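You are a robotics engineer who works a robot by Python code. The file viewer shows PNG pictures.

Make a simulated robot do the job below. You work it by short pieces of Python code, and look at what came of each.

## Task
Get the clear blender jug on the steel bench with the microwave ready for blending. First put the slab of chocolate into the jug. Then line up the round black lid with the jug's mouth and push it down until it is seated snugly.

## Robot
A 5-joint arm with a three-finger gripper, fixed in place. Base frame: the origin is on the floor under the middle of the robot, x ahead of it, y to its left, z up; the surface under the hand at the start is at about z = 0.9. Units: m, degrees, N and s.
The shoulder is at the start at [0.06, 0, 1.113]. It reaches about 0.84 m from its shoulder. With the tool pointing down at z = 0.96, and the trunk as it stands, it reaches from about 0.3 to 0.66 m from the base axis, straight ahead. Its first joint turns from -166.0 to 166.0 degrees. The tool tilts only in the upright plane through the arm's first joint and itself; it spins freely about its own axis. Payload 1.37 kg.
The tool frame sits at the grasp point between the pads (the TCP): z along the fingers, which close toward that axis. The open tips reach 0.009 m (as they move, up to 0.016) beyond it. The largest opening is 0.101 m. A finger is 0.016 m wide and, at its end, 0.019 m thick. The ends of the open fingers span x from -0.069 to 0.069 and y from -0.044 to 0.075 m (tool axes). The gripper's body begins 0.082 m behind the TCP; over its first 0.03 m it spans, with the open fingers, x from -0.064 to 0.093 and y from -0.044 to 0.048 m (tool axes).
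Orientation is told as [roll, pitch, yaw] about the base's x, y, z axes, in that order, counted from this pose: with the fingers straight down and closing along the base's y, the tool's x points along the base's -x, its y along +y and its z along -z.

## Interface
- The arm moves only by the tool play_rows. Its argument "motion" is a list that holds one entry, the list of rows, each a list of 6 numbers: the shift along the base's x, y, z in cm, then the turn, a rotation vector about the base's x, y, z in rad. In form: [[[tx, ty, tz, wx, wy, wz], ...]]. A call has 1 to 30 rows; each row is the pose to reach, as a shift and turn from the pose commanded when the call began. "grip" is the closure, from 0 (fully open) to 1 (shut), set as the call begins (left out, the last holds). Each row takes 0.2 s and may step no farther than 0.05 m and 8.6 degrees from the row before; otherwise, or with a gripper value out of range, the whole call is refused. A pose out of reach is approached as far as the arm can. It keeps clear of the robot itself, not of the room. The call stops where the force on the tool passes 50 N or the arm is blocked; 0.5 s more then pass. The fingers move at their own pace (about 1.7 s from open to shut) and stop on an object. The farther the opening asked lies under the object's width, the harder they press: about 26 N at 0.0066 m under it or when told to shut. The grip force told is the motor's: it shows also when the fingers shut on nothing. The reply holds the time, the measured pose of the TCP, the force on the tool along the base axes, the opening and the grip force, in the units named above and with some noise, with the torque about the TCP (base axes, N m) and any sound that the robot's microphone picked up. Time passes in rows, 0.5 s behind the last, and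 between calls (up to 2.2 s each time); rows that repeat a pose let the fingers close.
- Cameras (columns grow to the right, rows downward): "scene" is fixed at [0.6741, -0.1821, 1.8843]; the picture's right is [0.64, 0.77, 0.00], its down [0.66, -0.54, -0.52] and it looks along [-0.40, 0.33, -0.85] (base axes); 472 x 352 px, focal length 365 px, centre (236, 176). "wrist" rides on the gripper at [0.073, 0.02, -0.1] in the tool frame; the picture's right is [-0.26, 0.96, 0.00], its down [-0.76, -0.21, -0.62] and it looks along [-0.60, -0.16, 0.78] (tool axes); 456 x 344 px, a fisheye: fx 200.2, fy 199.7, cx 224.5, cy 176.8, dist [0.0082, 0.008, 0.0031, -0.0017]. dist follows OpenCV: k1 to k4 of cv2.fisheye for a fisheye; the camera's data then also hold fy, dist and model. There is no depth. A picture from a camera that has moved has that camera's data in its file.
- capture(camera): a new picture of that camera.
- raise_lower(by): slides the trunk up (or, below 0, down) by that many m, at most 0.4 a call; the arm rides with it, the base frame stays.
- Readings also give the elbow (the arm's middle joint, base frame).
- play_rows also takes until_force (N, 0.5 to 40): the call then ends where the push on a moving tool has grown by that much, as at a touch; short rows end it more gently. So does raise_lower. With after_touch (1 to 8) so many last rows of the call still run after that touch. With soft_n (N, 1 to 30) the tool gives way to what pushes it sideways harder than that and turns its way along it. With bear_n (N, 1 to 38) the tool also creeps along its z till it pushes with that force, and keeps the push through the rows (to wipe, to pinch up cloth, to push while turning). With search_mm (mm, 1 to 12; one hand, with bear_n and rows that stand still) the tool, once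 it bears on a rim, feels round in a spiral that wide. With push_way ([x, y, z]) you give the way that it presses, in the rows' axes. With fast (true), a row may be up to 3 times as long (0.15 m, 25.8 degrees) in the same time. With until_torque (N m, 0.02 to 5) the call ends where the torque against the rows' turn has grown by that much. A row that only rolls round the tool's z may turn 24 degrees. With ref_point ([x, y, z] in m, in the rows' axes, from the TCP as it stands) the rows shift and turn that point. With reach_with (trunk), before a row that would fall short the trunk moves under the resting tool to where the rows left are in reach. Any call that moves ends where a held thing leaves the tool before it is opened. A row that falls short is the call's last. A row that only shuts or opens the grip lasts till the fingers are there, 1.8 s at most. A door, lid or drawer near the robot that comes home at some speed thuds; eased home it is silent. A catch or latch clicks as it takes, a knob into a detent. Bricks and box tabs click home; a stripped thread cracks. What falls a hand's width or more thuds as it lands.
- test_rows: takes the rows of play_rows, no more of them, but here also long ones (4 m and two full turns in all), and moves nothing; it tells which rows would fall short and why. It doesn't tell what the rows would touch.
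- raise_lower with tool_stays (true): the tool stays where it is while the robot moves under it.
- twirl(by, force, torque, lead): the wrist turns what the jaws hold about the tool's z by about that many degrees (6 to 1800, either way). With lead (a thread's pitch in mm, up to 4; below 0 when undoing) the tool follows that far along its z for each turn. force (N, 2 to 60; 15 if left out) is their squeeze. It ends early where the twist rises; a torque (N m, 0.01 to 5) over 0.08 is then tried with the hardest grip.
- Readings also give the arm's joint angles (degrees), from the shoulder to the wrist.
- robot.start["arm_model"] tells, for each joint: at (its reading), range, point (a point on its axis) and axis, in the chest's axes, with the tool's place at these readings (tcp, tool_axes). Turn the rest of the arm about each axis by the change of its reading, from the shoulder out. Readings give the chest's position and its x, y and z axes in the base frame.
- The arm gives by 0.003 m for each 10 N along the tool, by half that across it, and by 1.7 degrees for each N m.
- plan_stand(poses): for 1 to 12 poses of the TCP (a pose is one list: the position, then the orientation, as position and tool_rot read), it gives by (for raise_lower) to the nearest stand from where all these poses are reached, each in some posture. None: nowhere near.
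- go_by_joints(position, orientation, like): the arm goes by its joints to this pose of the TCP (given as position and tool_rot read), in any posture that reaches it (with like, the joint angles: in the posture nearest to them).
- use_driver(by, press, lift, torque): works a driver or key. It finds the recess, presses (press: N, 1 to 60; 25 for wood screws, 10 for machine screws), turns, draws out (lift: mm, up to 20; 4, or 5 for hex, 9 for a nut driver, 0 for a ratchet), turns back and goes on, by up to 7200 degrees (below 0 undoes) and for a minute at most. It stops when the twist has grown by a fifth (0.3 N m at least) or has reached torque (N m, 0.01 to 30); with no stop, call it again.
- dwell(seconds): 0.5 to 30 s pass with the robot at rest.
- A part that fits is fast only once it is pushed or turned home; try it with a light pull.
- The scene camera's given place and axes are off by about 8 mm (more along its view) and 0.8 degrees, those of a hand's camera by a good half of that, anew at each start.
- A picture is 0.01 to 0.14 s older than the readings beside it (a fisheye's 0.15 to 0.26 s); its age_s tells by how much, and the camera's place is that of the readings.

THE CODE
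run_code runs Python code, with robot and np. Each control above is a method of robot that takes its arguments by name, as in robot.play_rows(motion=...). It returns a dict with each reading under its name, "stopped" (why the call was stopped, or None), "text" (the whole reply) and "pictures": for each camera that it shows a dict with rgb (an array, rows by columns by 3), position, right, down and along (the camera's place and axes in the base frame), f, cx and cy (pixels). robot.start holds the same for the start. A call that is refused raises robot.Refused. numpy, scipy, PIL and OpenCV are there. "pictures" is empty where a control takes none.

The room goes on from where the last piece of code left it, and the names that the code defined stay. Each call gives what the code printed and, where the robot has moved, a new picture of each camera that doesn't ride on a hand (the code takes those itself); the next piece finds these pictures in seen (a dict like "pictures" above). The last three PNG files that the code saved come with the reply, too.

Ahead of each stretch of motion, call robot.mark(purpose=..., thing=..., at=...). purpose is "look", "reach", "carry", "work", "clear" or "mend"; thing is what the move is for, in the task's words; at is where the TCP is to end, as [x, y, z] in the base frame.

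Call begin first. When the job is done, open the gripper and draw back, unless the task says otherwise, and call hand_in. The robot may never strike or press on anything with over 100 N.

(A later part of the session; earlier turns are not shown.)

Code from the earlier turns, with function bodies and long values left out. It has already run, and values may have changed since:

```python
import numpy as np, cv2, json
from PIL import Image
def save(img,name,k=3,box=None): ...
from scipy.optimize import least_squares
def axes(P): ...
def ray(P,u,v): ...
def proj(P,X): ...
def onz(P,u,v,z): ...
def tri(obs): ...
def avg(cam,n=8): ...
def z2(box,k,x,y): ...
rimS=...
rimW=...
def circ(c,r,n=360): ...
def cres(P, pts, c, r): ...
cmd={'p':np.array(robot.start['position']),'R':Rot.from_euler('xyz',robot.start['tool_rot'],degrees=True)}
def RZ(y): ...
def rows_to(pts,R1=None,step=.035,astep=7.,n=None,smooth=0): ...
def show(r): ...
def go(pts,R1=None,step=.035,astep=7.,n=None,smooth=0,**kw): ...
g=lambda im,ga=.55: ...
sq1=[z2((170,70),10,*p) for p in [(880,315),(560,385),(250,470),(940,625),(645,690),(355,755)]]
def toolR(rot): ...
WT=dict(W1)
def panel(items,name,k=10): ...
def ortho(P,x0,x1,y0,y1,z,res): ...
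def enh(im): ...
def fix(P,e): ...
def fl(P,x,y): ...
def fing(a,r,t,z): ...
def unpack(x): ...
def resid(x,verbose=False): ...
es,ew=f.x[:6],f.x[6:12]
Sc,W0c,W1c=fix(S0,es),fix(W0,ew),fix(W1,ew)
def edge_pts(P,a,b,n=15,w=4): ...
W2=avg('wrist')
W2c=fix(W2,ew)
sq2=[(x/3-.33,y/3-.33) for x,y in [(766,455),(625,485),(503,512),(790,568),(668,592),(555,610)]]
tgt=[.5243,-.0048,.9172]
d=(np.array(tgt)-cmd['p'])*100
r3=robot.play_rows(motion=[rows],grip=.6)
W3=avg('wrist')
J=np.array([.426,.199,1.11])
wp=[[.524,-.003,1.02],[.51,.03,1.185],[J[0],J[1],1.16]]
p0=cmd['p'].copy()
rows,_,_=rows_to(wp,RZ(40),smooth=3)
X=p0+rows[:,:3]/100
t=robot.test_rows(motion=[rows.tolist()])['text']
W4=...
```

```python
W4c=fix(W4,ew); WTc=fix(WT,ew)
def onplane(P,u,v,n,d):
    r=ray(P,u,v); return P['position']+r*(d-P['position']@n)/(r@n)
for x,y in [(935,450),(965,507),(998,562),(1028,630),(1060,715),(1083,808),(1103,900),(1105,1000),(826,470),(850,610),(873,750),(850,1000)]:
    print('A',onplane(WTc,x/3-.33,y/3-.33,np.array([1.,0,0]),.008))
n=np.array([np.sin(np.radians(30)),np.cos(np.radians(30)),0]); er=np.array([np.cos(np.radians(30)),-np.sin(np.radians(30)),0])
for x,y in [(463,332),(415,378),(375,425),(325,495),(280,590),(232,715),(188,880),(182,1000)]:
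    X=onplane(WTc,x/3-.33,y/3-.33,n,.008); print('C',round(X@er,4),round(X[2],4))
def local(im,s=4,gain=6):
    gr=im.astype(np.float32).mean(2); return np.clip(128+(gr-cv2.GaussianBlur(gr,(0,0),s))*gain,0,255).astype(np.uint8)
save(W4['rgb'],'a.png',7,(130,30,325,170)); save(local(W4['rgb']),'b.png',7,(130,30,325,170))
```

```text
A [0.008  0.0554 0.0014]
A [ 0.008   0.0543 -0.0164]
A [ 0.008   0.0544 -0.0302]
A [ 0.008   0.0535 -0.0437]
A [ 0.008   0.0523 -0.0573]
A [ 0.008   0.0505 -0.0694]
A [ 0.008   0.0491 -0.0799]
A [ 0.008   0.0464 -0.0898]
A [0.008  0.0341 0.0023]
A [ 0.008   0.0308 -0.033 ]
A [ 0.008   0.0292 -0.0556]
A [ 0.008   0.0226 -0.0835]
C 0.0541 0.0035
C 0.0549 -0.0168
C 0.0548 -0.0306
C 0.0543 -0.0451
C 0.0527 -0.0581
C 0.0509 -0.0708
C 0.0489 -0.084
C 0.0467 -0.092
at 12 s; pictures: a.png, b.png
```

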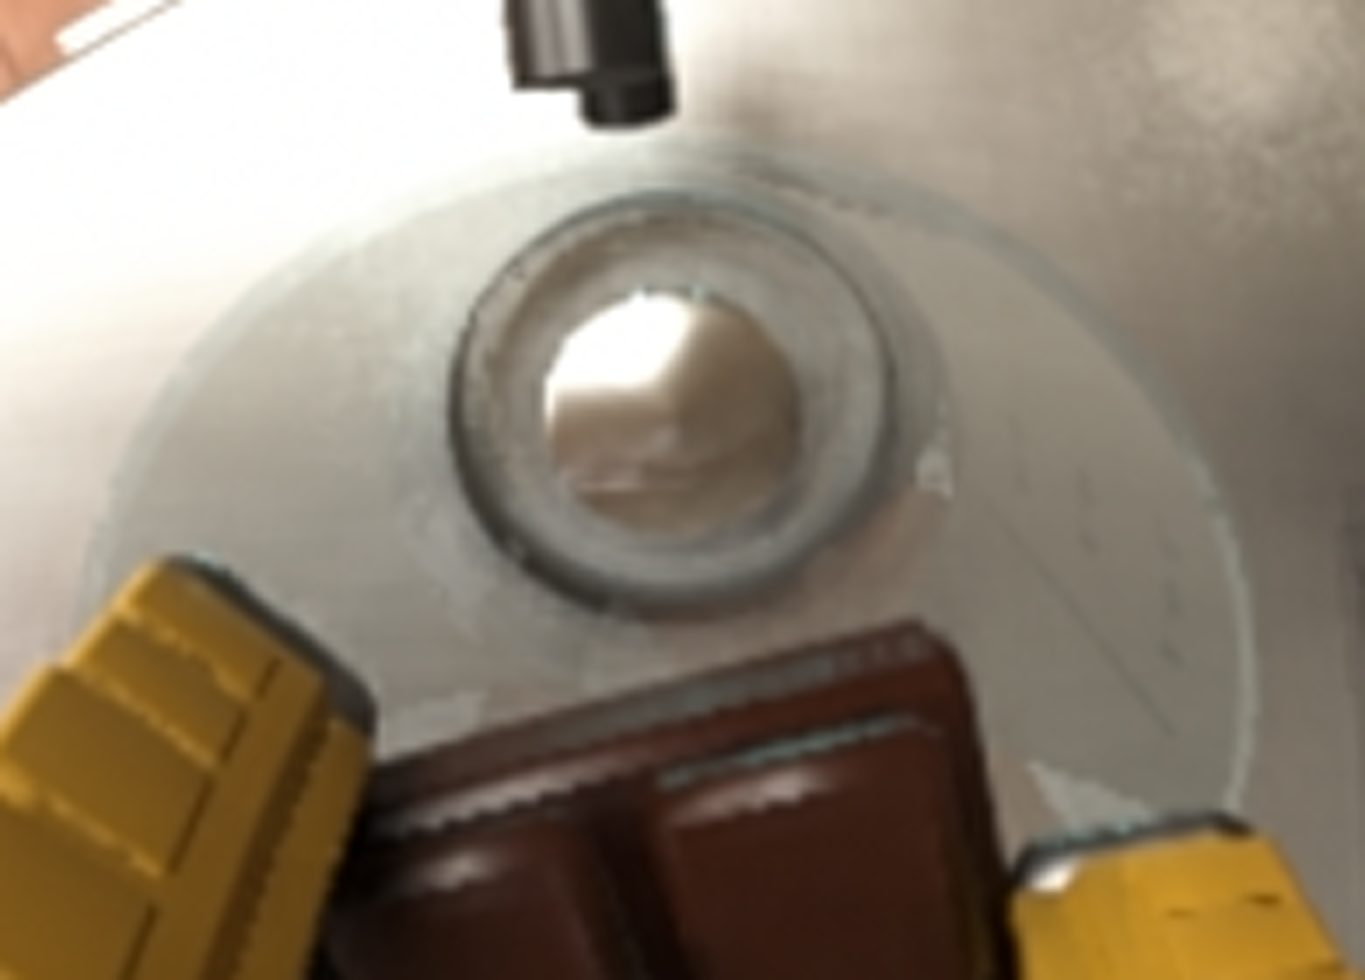

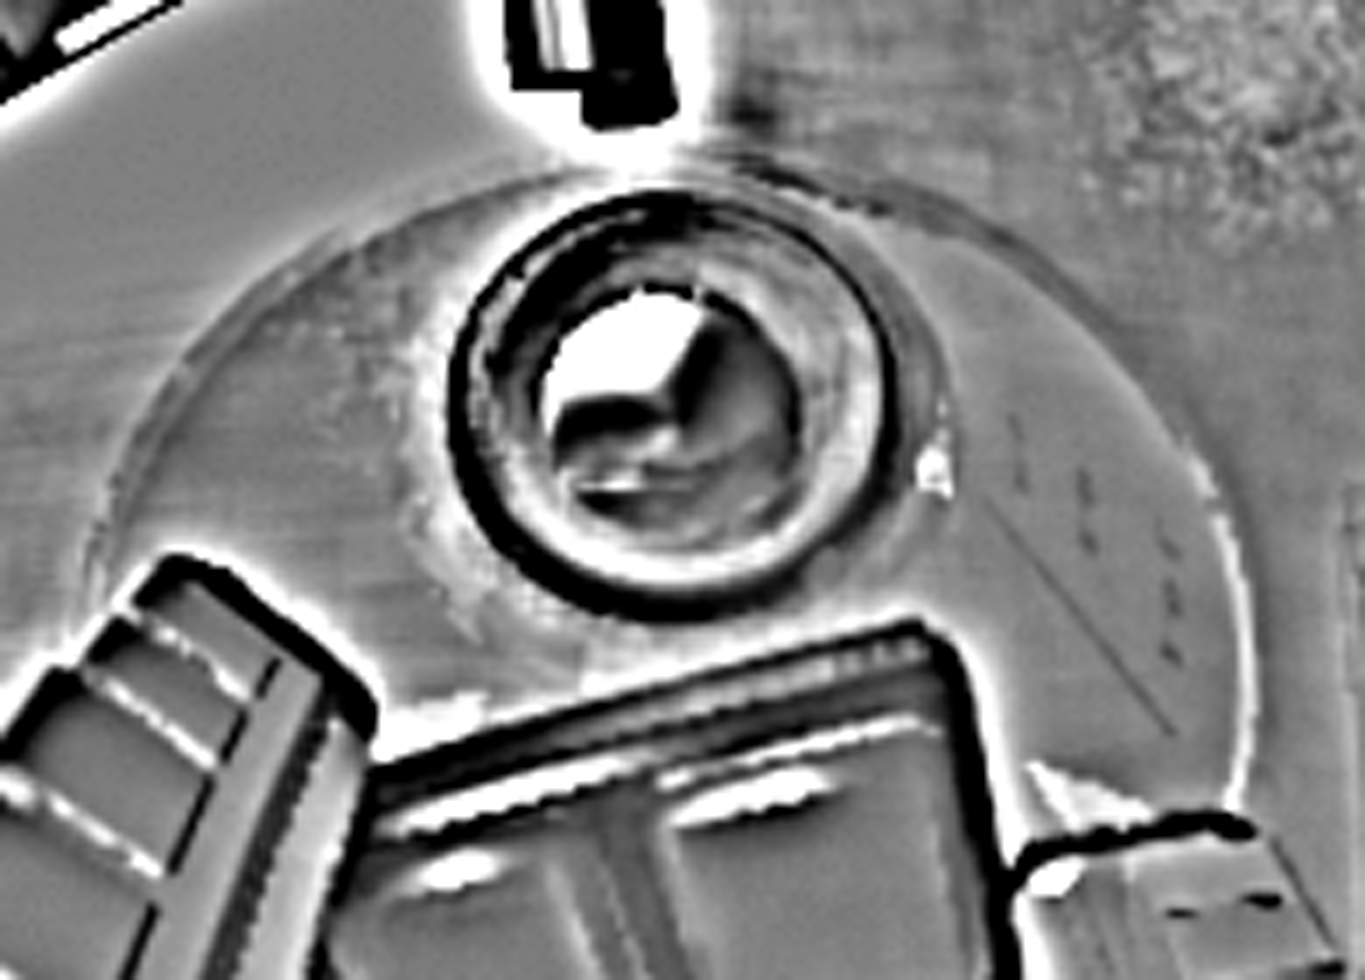

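```python
b4=(130,30)
rim4=[z2(b4,7,*p) for p in [(82,580),(103,490),(140,415),(185,352),(260,280),(335,228),(440,178),(560,145),(760,140),(850,160),(930,187),(1020,237),(1110,318),(1190,430),(1232,520),(1252,610),(1257,700),(1247,790)]]
rim4i=[z2(b4,7,*p) for p in [(103,580),(125,490),(205,372),(275,293),(350,243),(450,198),(560,170),(930,222),(1010,262),(1100,340),(1170,440),(1212,525),(1232,610),(1238,700),(1228,790)]]
ring4=[z2(b4,7,*p) for p in [(447,410),(480,300),(560,218),(660,190),(770,210),(860,285),(897,390),(860,520),(770,595),(670,622),(560,590),(480,515)]]
dome4=[z2(b4,7,*p) for p in [(545,400),(580,322),(660,288),(750,315),(802,410),(770,495),(670,535),(580,490)]]
for z in (1.105,1.11,1.115):
    for nm,pp in (('out',rim4),('in',rim4i)):
        ff=least_squares(lambda p:cres(W4c,pp,np.r_[p[:2],z],p[2]),[.43,.2,.065]);print(nm,z,ff.x,ff.cost)
for z in (.92,.93):
    for nm,pp in (('ring',ring4),('dome',dome4)):
        ff=least_squares(lambda p:cres(W4c,pp,np.r_[p[:2],z],p[2]),[.43,.2,.045]);print(nm,z,ff.x,ff.cost)
ff=least_squares(lambda p:np.r_[cres(Sc,rimS,p[:3],p[3]),cres(W0c,rimW,p[:3],p[3]),cres(W4c,rim4,p[:3],p[3])],[.43,.2,1.11,.068],x_scale=.01);print(ff.x,ff.fun.round(1))
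def draw(P,curves,name,k=3,box=None,img=None):
    im=P['rgb'] if img is None else img
    if box is None: box=(0,0,im.shape[1],im.shape[0])
    im=cv2.resize(np.ascontiguousarray(im[box[1]:box[3],box[0]:box[2]]),None,fx=k,fy=k,interpolation=cv2.INTER_CUBIC)
    for X,col in curves:
        for u,v in proj(P,X): cv2.circle(im,(int(round((u-box[0]+.5)*k-.5)),int(round((v-box[1]+.5)*k-.5))),1,col,-1)
    Image.fromarray(im).save(name)
c=ff.x
cv=[(circ(np.r_[c[:2],z],r,72),col) for z,r,col in [(c[2],c[3],(255,0,0)),(1.03,.063,(0,255,0)),(.95,.058,(0,0,255))]]
draw(Sc,cv,'a.png',9,(235,165,330,255)); draw(W0c,cv,'b.png',9,(255,45,360,145))
```

```text
out 1.105 [0.4287 0.201  0.0721] 1.2689030162000563
in 1.105 [0.429  0.201  0.0697] 0.7735741763602558
out 1.11 [0.4263 0.1999 0.0696] 1.2689030162073036
in 1.11 [0.4266 0.2    0.0673] 0.7735741763609151
out 1.115 [0.424  0.1989 0.0672] 1.268903016206965
in 1.115 [0.4242 0.1989 0.0649] 0.7735741763626751
ring 0.92 [0.4278 0.2013 0.0533] 0.46453654031248853
dome 0.92 [0.4279 0.2016 0.0304] 0.375055020932273
ring 0.93 [0.4257 0.2004 0.0516] 0.4645365403109383
dome 0.93 [0.4259 0.2006 0.0295] 0.3750550209320974
[0.4252 0.1993 1.1131 0.0683] [ 0.1 -0.4 -0.4 -0.6  0.1 -0.1  0.6  0.2  0.4  0.6  0.6  0.6 -0.5 -0.1
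  0.5 -0.2 -0.8 -0.3 -0.3 -0.6 -0.1 -0.   0.2  0.4  0.1 -0.6 -1.9 -2.3
 -0.5  0.3  0.3  0.2 -0.2 -0.4 -0.4 -0.2  0.4  0.5  0.9  0.9  0.3 -0.2
  0.  -0.2 -0.1  0.3]
at 12 s; pictures: a.png, b.png
```

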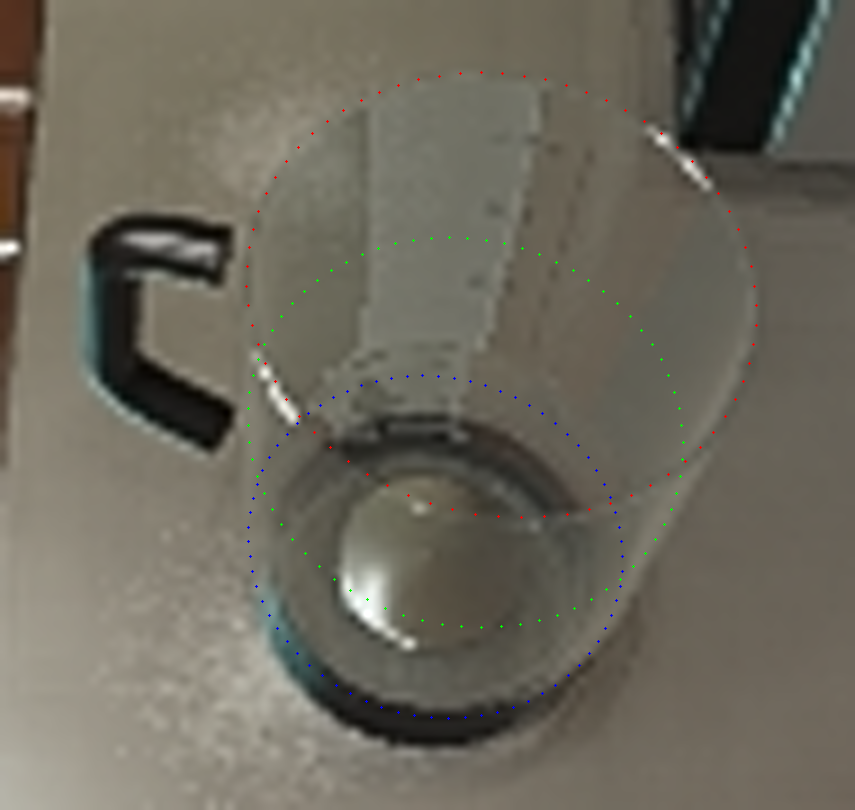

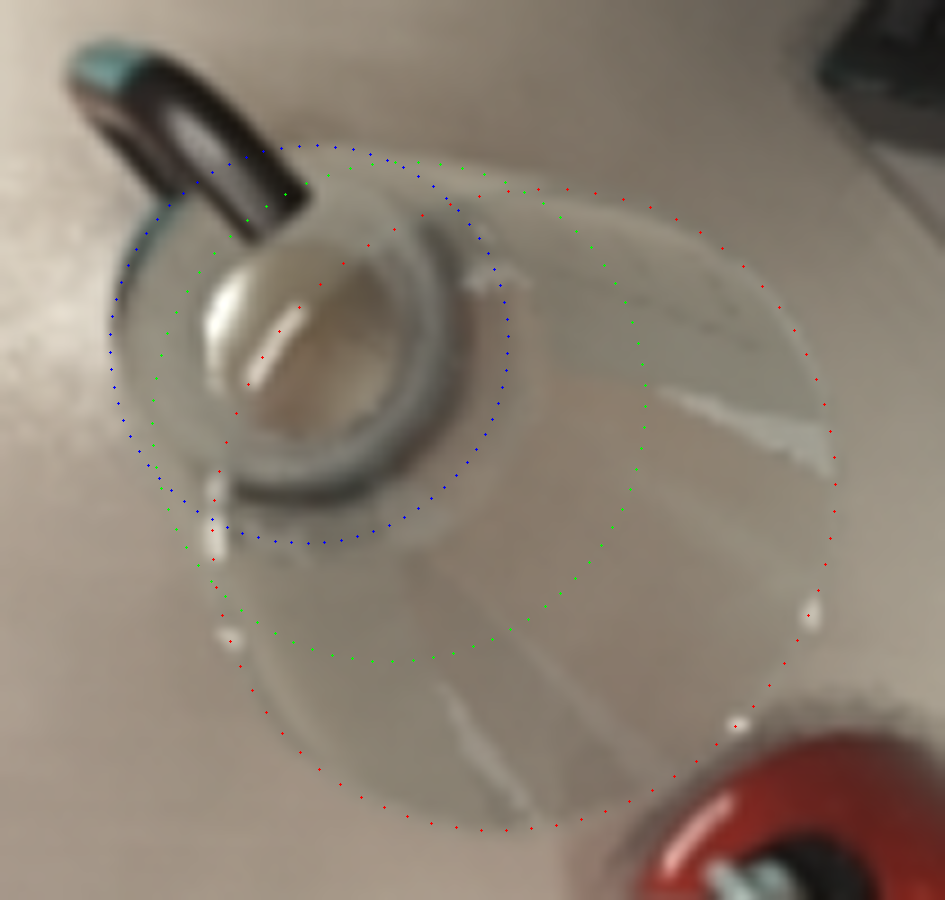

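```python
tgt=[.4255,.2003,1.039]
robot.mark(purpose='carry',thing='slab of chocolate',at=tgt)
r5=go([[.4255,.2005,1.135],tgt],n=12,until_force=3)
W5=avg('wrist'); S5=avg('scene'); save(W5['rgb'],'w.png',3); save(S5['rgb'],'s.png',7,(220,120,350,260))
```

```text
clock: 17.5
position: [0.427, 0.2, 1.0395]
tool_rot: [0.0, 0.1, 40.0]
ft_force: [0.0, 0.4, -1.4]
wrist_torque: [0.01, 0.04, 0.0]
opening: 0.0619
grasp_force: 25.6
joint angles: [-28.4, 26.8, 0.0, 98.8, 0.0, 54.6, -11.6]
elbow: [0.2189, 0.0836, 1.3964]
joints allow a turn about the tool's z of: [180.0, -160.0]
trunk travel left (down, up): [-0.512, 0.078]
chest position: [-0.0009, 0.0004, 1.113]
chest axes: [[1.0, 0.0, 0.0], [0.0, 1.0, -0.0013], [0.0, 0.0013, 1.0]]
at 18 s; pictures: scene, w.png, s.png
```

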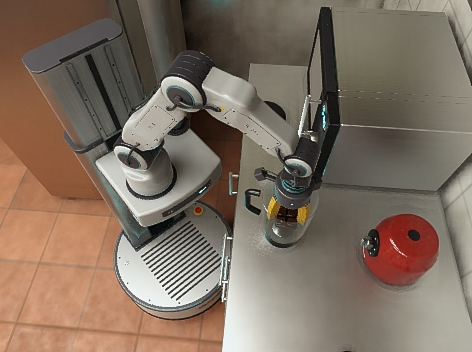

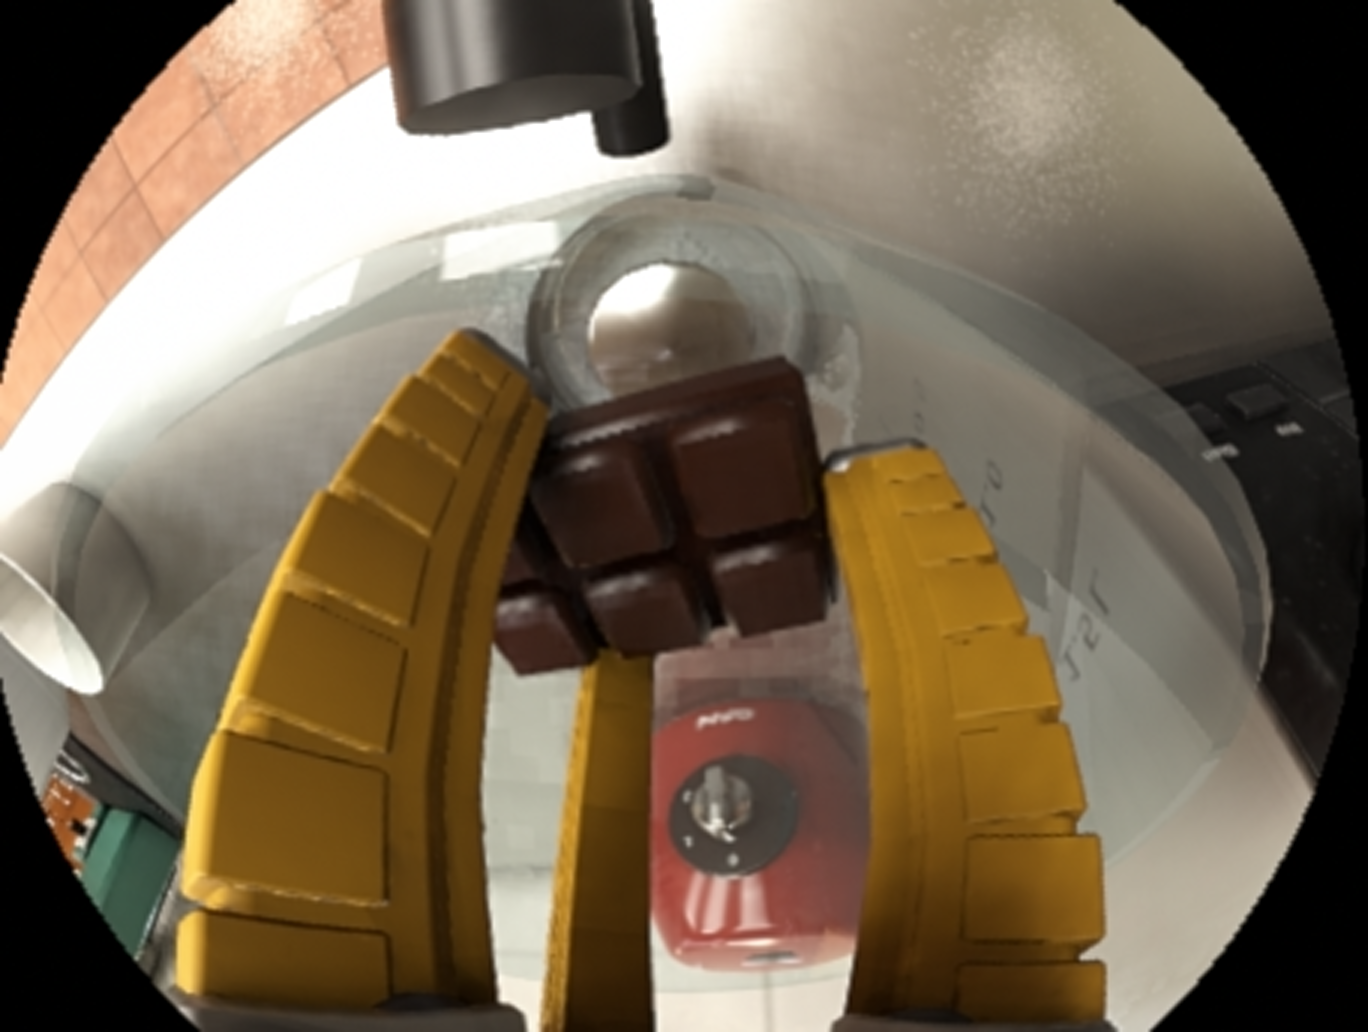

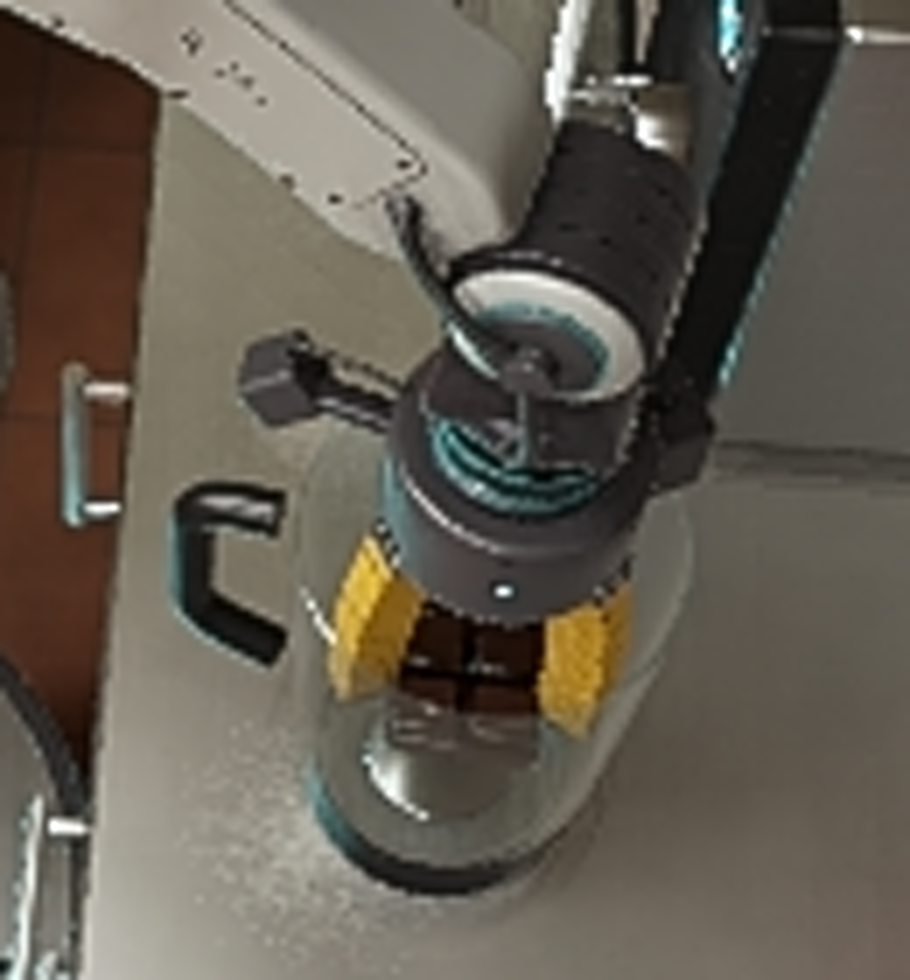

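```python
robot.mark(purpose='clear',thing='slab of chocolate',at=list(cmd['p']))
r6=robot.play_rows(motion=[[[0,0,0,0,0,0]]*2],grip=.32); print(r6['text'])
W6=avg('wrist'); S6=avg('scene'); save(W6['rgb'],'w.png',3); save(S6['rgb'],'s.png',7,(220,120,350,260))
```

```text
clock: 18.4
position: [0.427, 0.1996, 1.0393]
tool_rot: [0.0, 0.2, 40.0]
ft_force: [-0.2, 0.7, 0.4]
mean force: [-0.14, 0.05, -0.29]
wrist_torque: [-0.01, 0.05, 0.0]
opening: 0.0669
grasp_force: 2.5
joint angles: [-28.4, 26.8, 0.0, 98.8, 0.0, 54.6, -11.7]
elbow: [0.2189, 0.0836, 1.3964]
joints allow a turn about the tool's z of: [180.0, -160.0]
trunk travel left (down, up): [-0.512, 0.078]
chest position: [-0.001, 0.0004, 1.113]
chest axes: [[1.0, 0.0, 0.0001], [0.0, 1.0, -0.0012], [-0.0001, 0.0012, 1.0]]
at 18 s; pictures: scene, w.png, s.png
```

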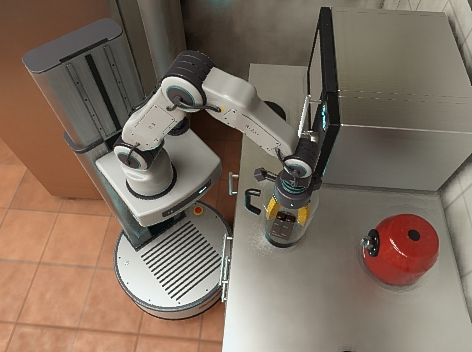

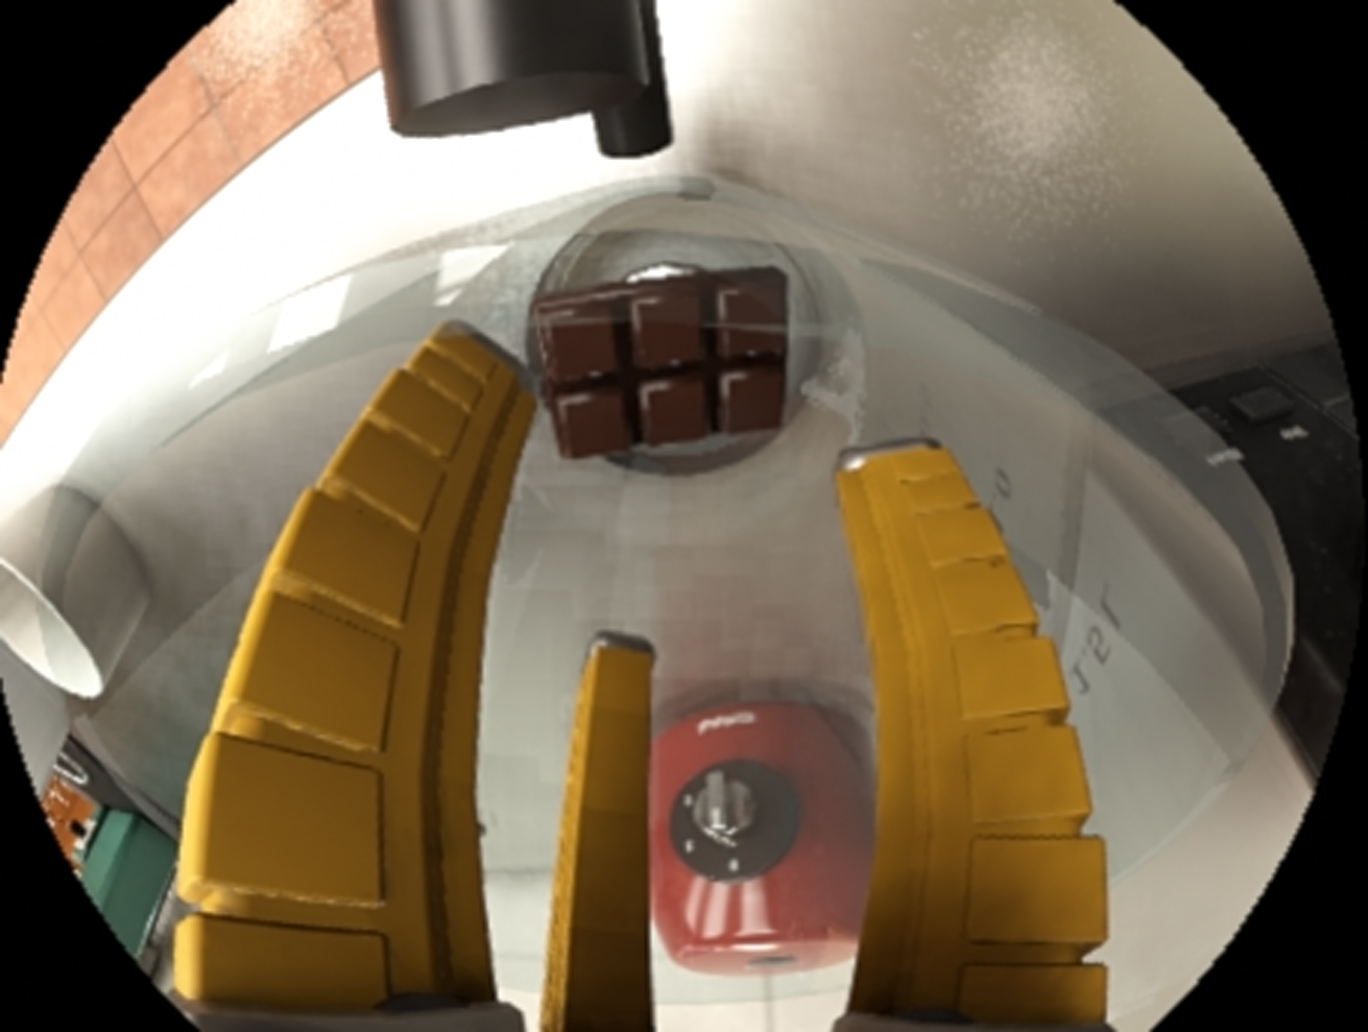

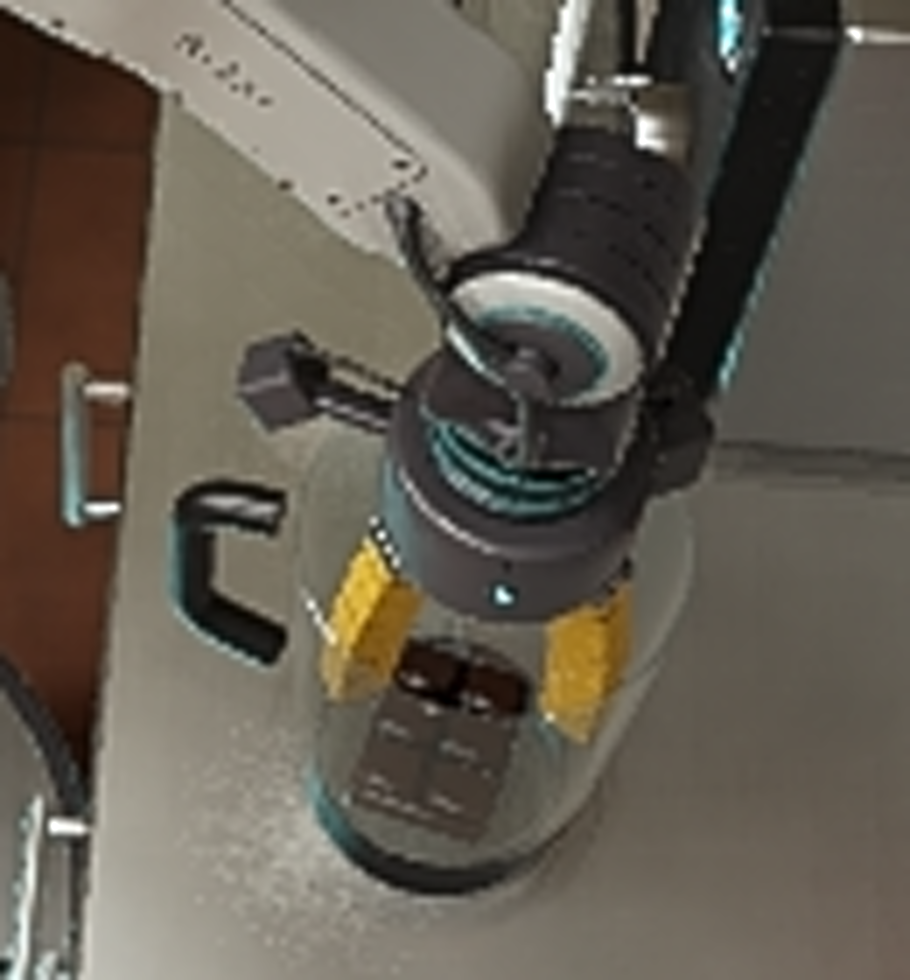

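```python
W7=avg('wrist',12); print(np.abs(W7['rgb'].astype(float)-W6['rgb']).mean(),W7['position'],W6['position'],W5['position'],W7['age_s'])
W6c=fix(W7,ew)
cv=[(circ(np.r_[c[:2],c[2]],r,240),col) for r,col in [(c[3],(255,0,0)),(c[3]-.0024,(0,255,0))]]
draw(W6c,cv,'a.png',3)
save(local(W7['rgb'],5,5),'b.png',6,(0,50,228,344)); save(local(W7['rgb'],5,5),'c.png',6,(215,50,456,344))
```

```text
1.4808390282877737 [0.3596 0.1678 1.1386] [0.3596 0.1678 1.1386] [0.3595 0.1682 1.1387] 0.199
at 18 s; pictures: a.png, b.png, c.png
```

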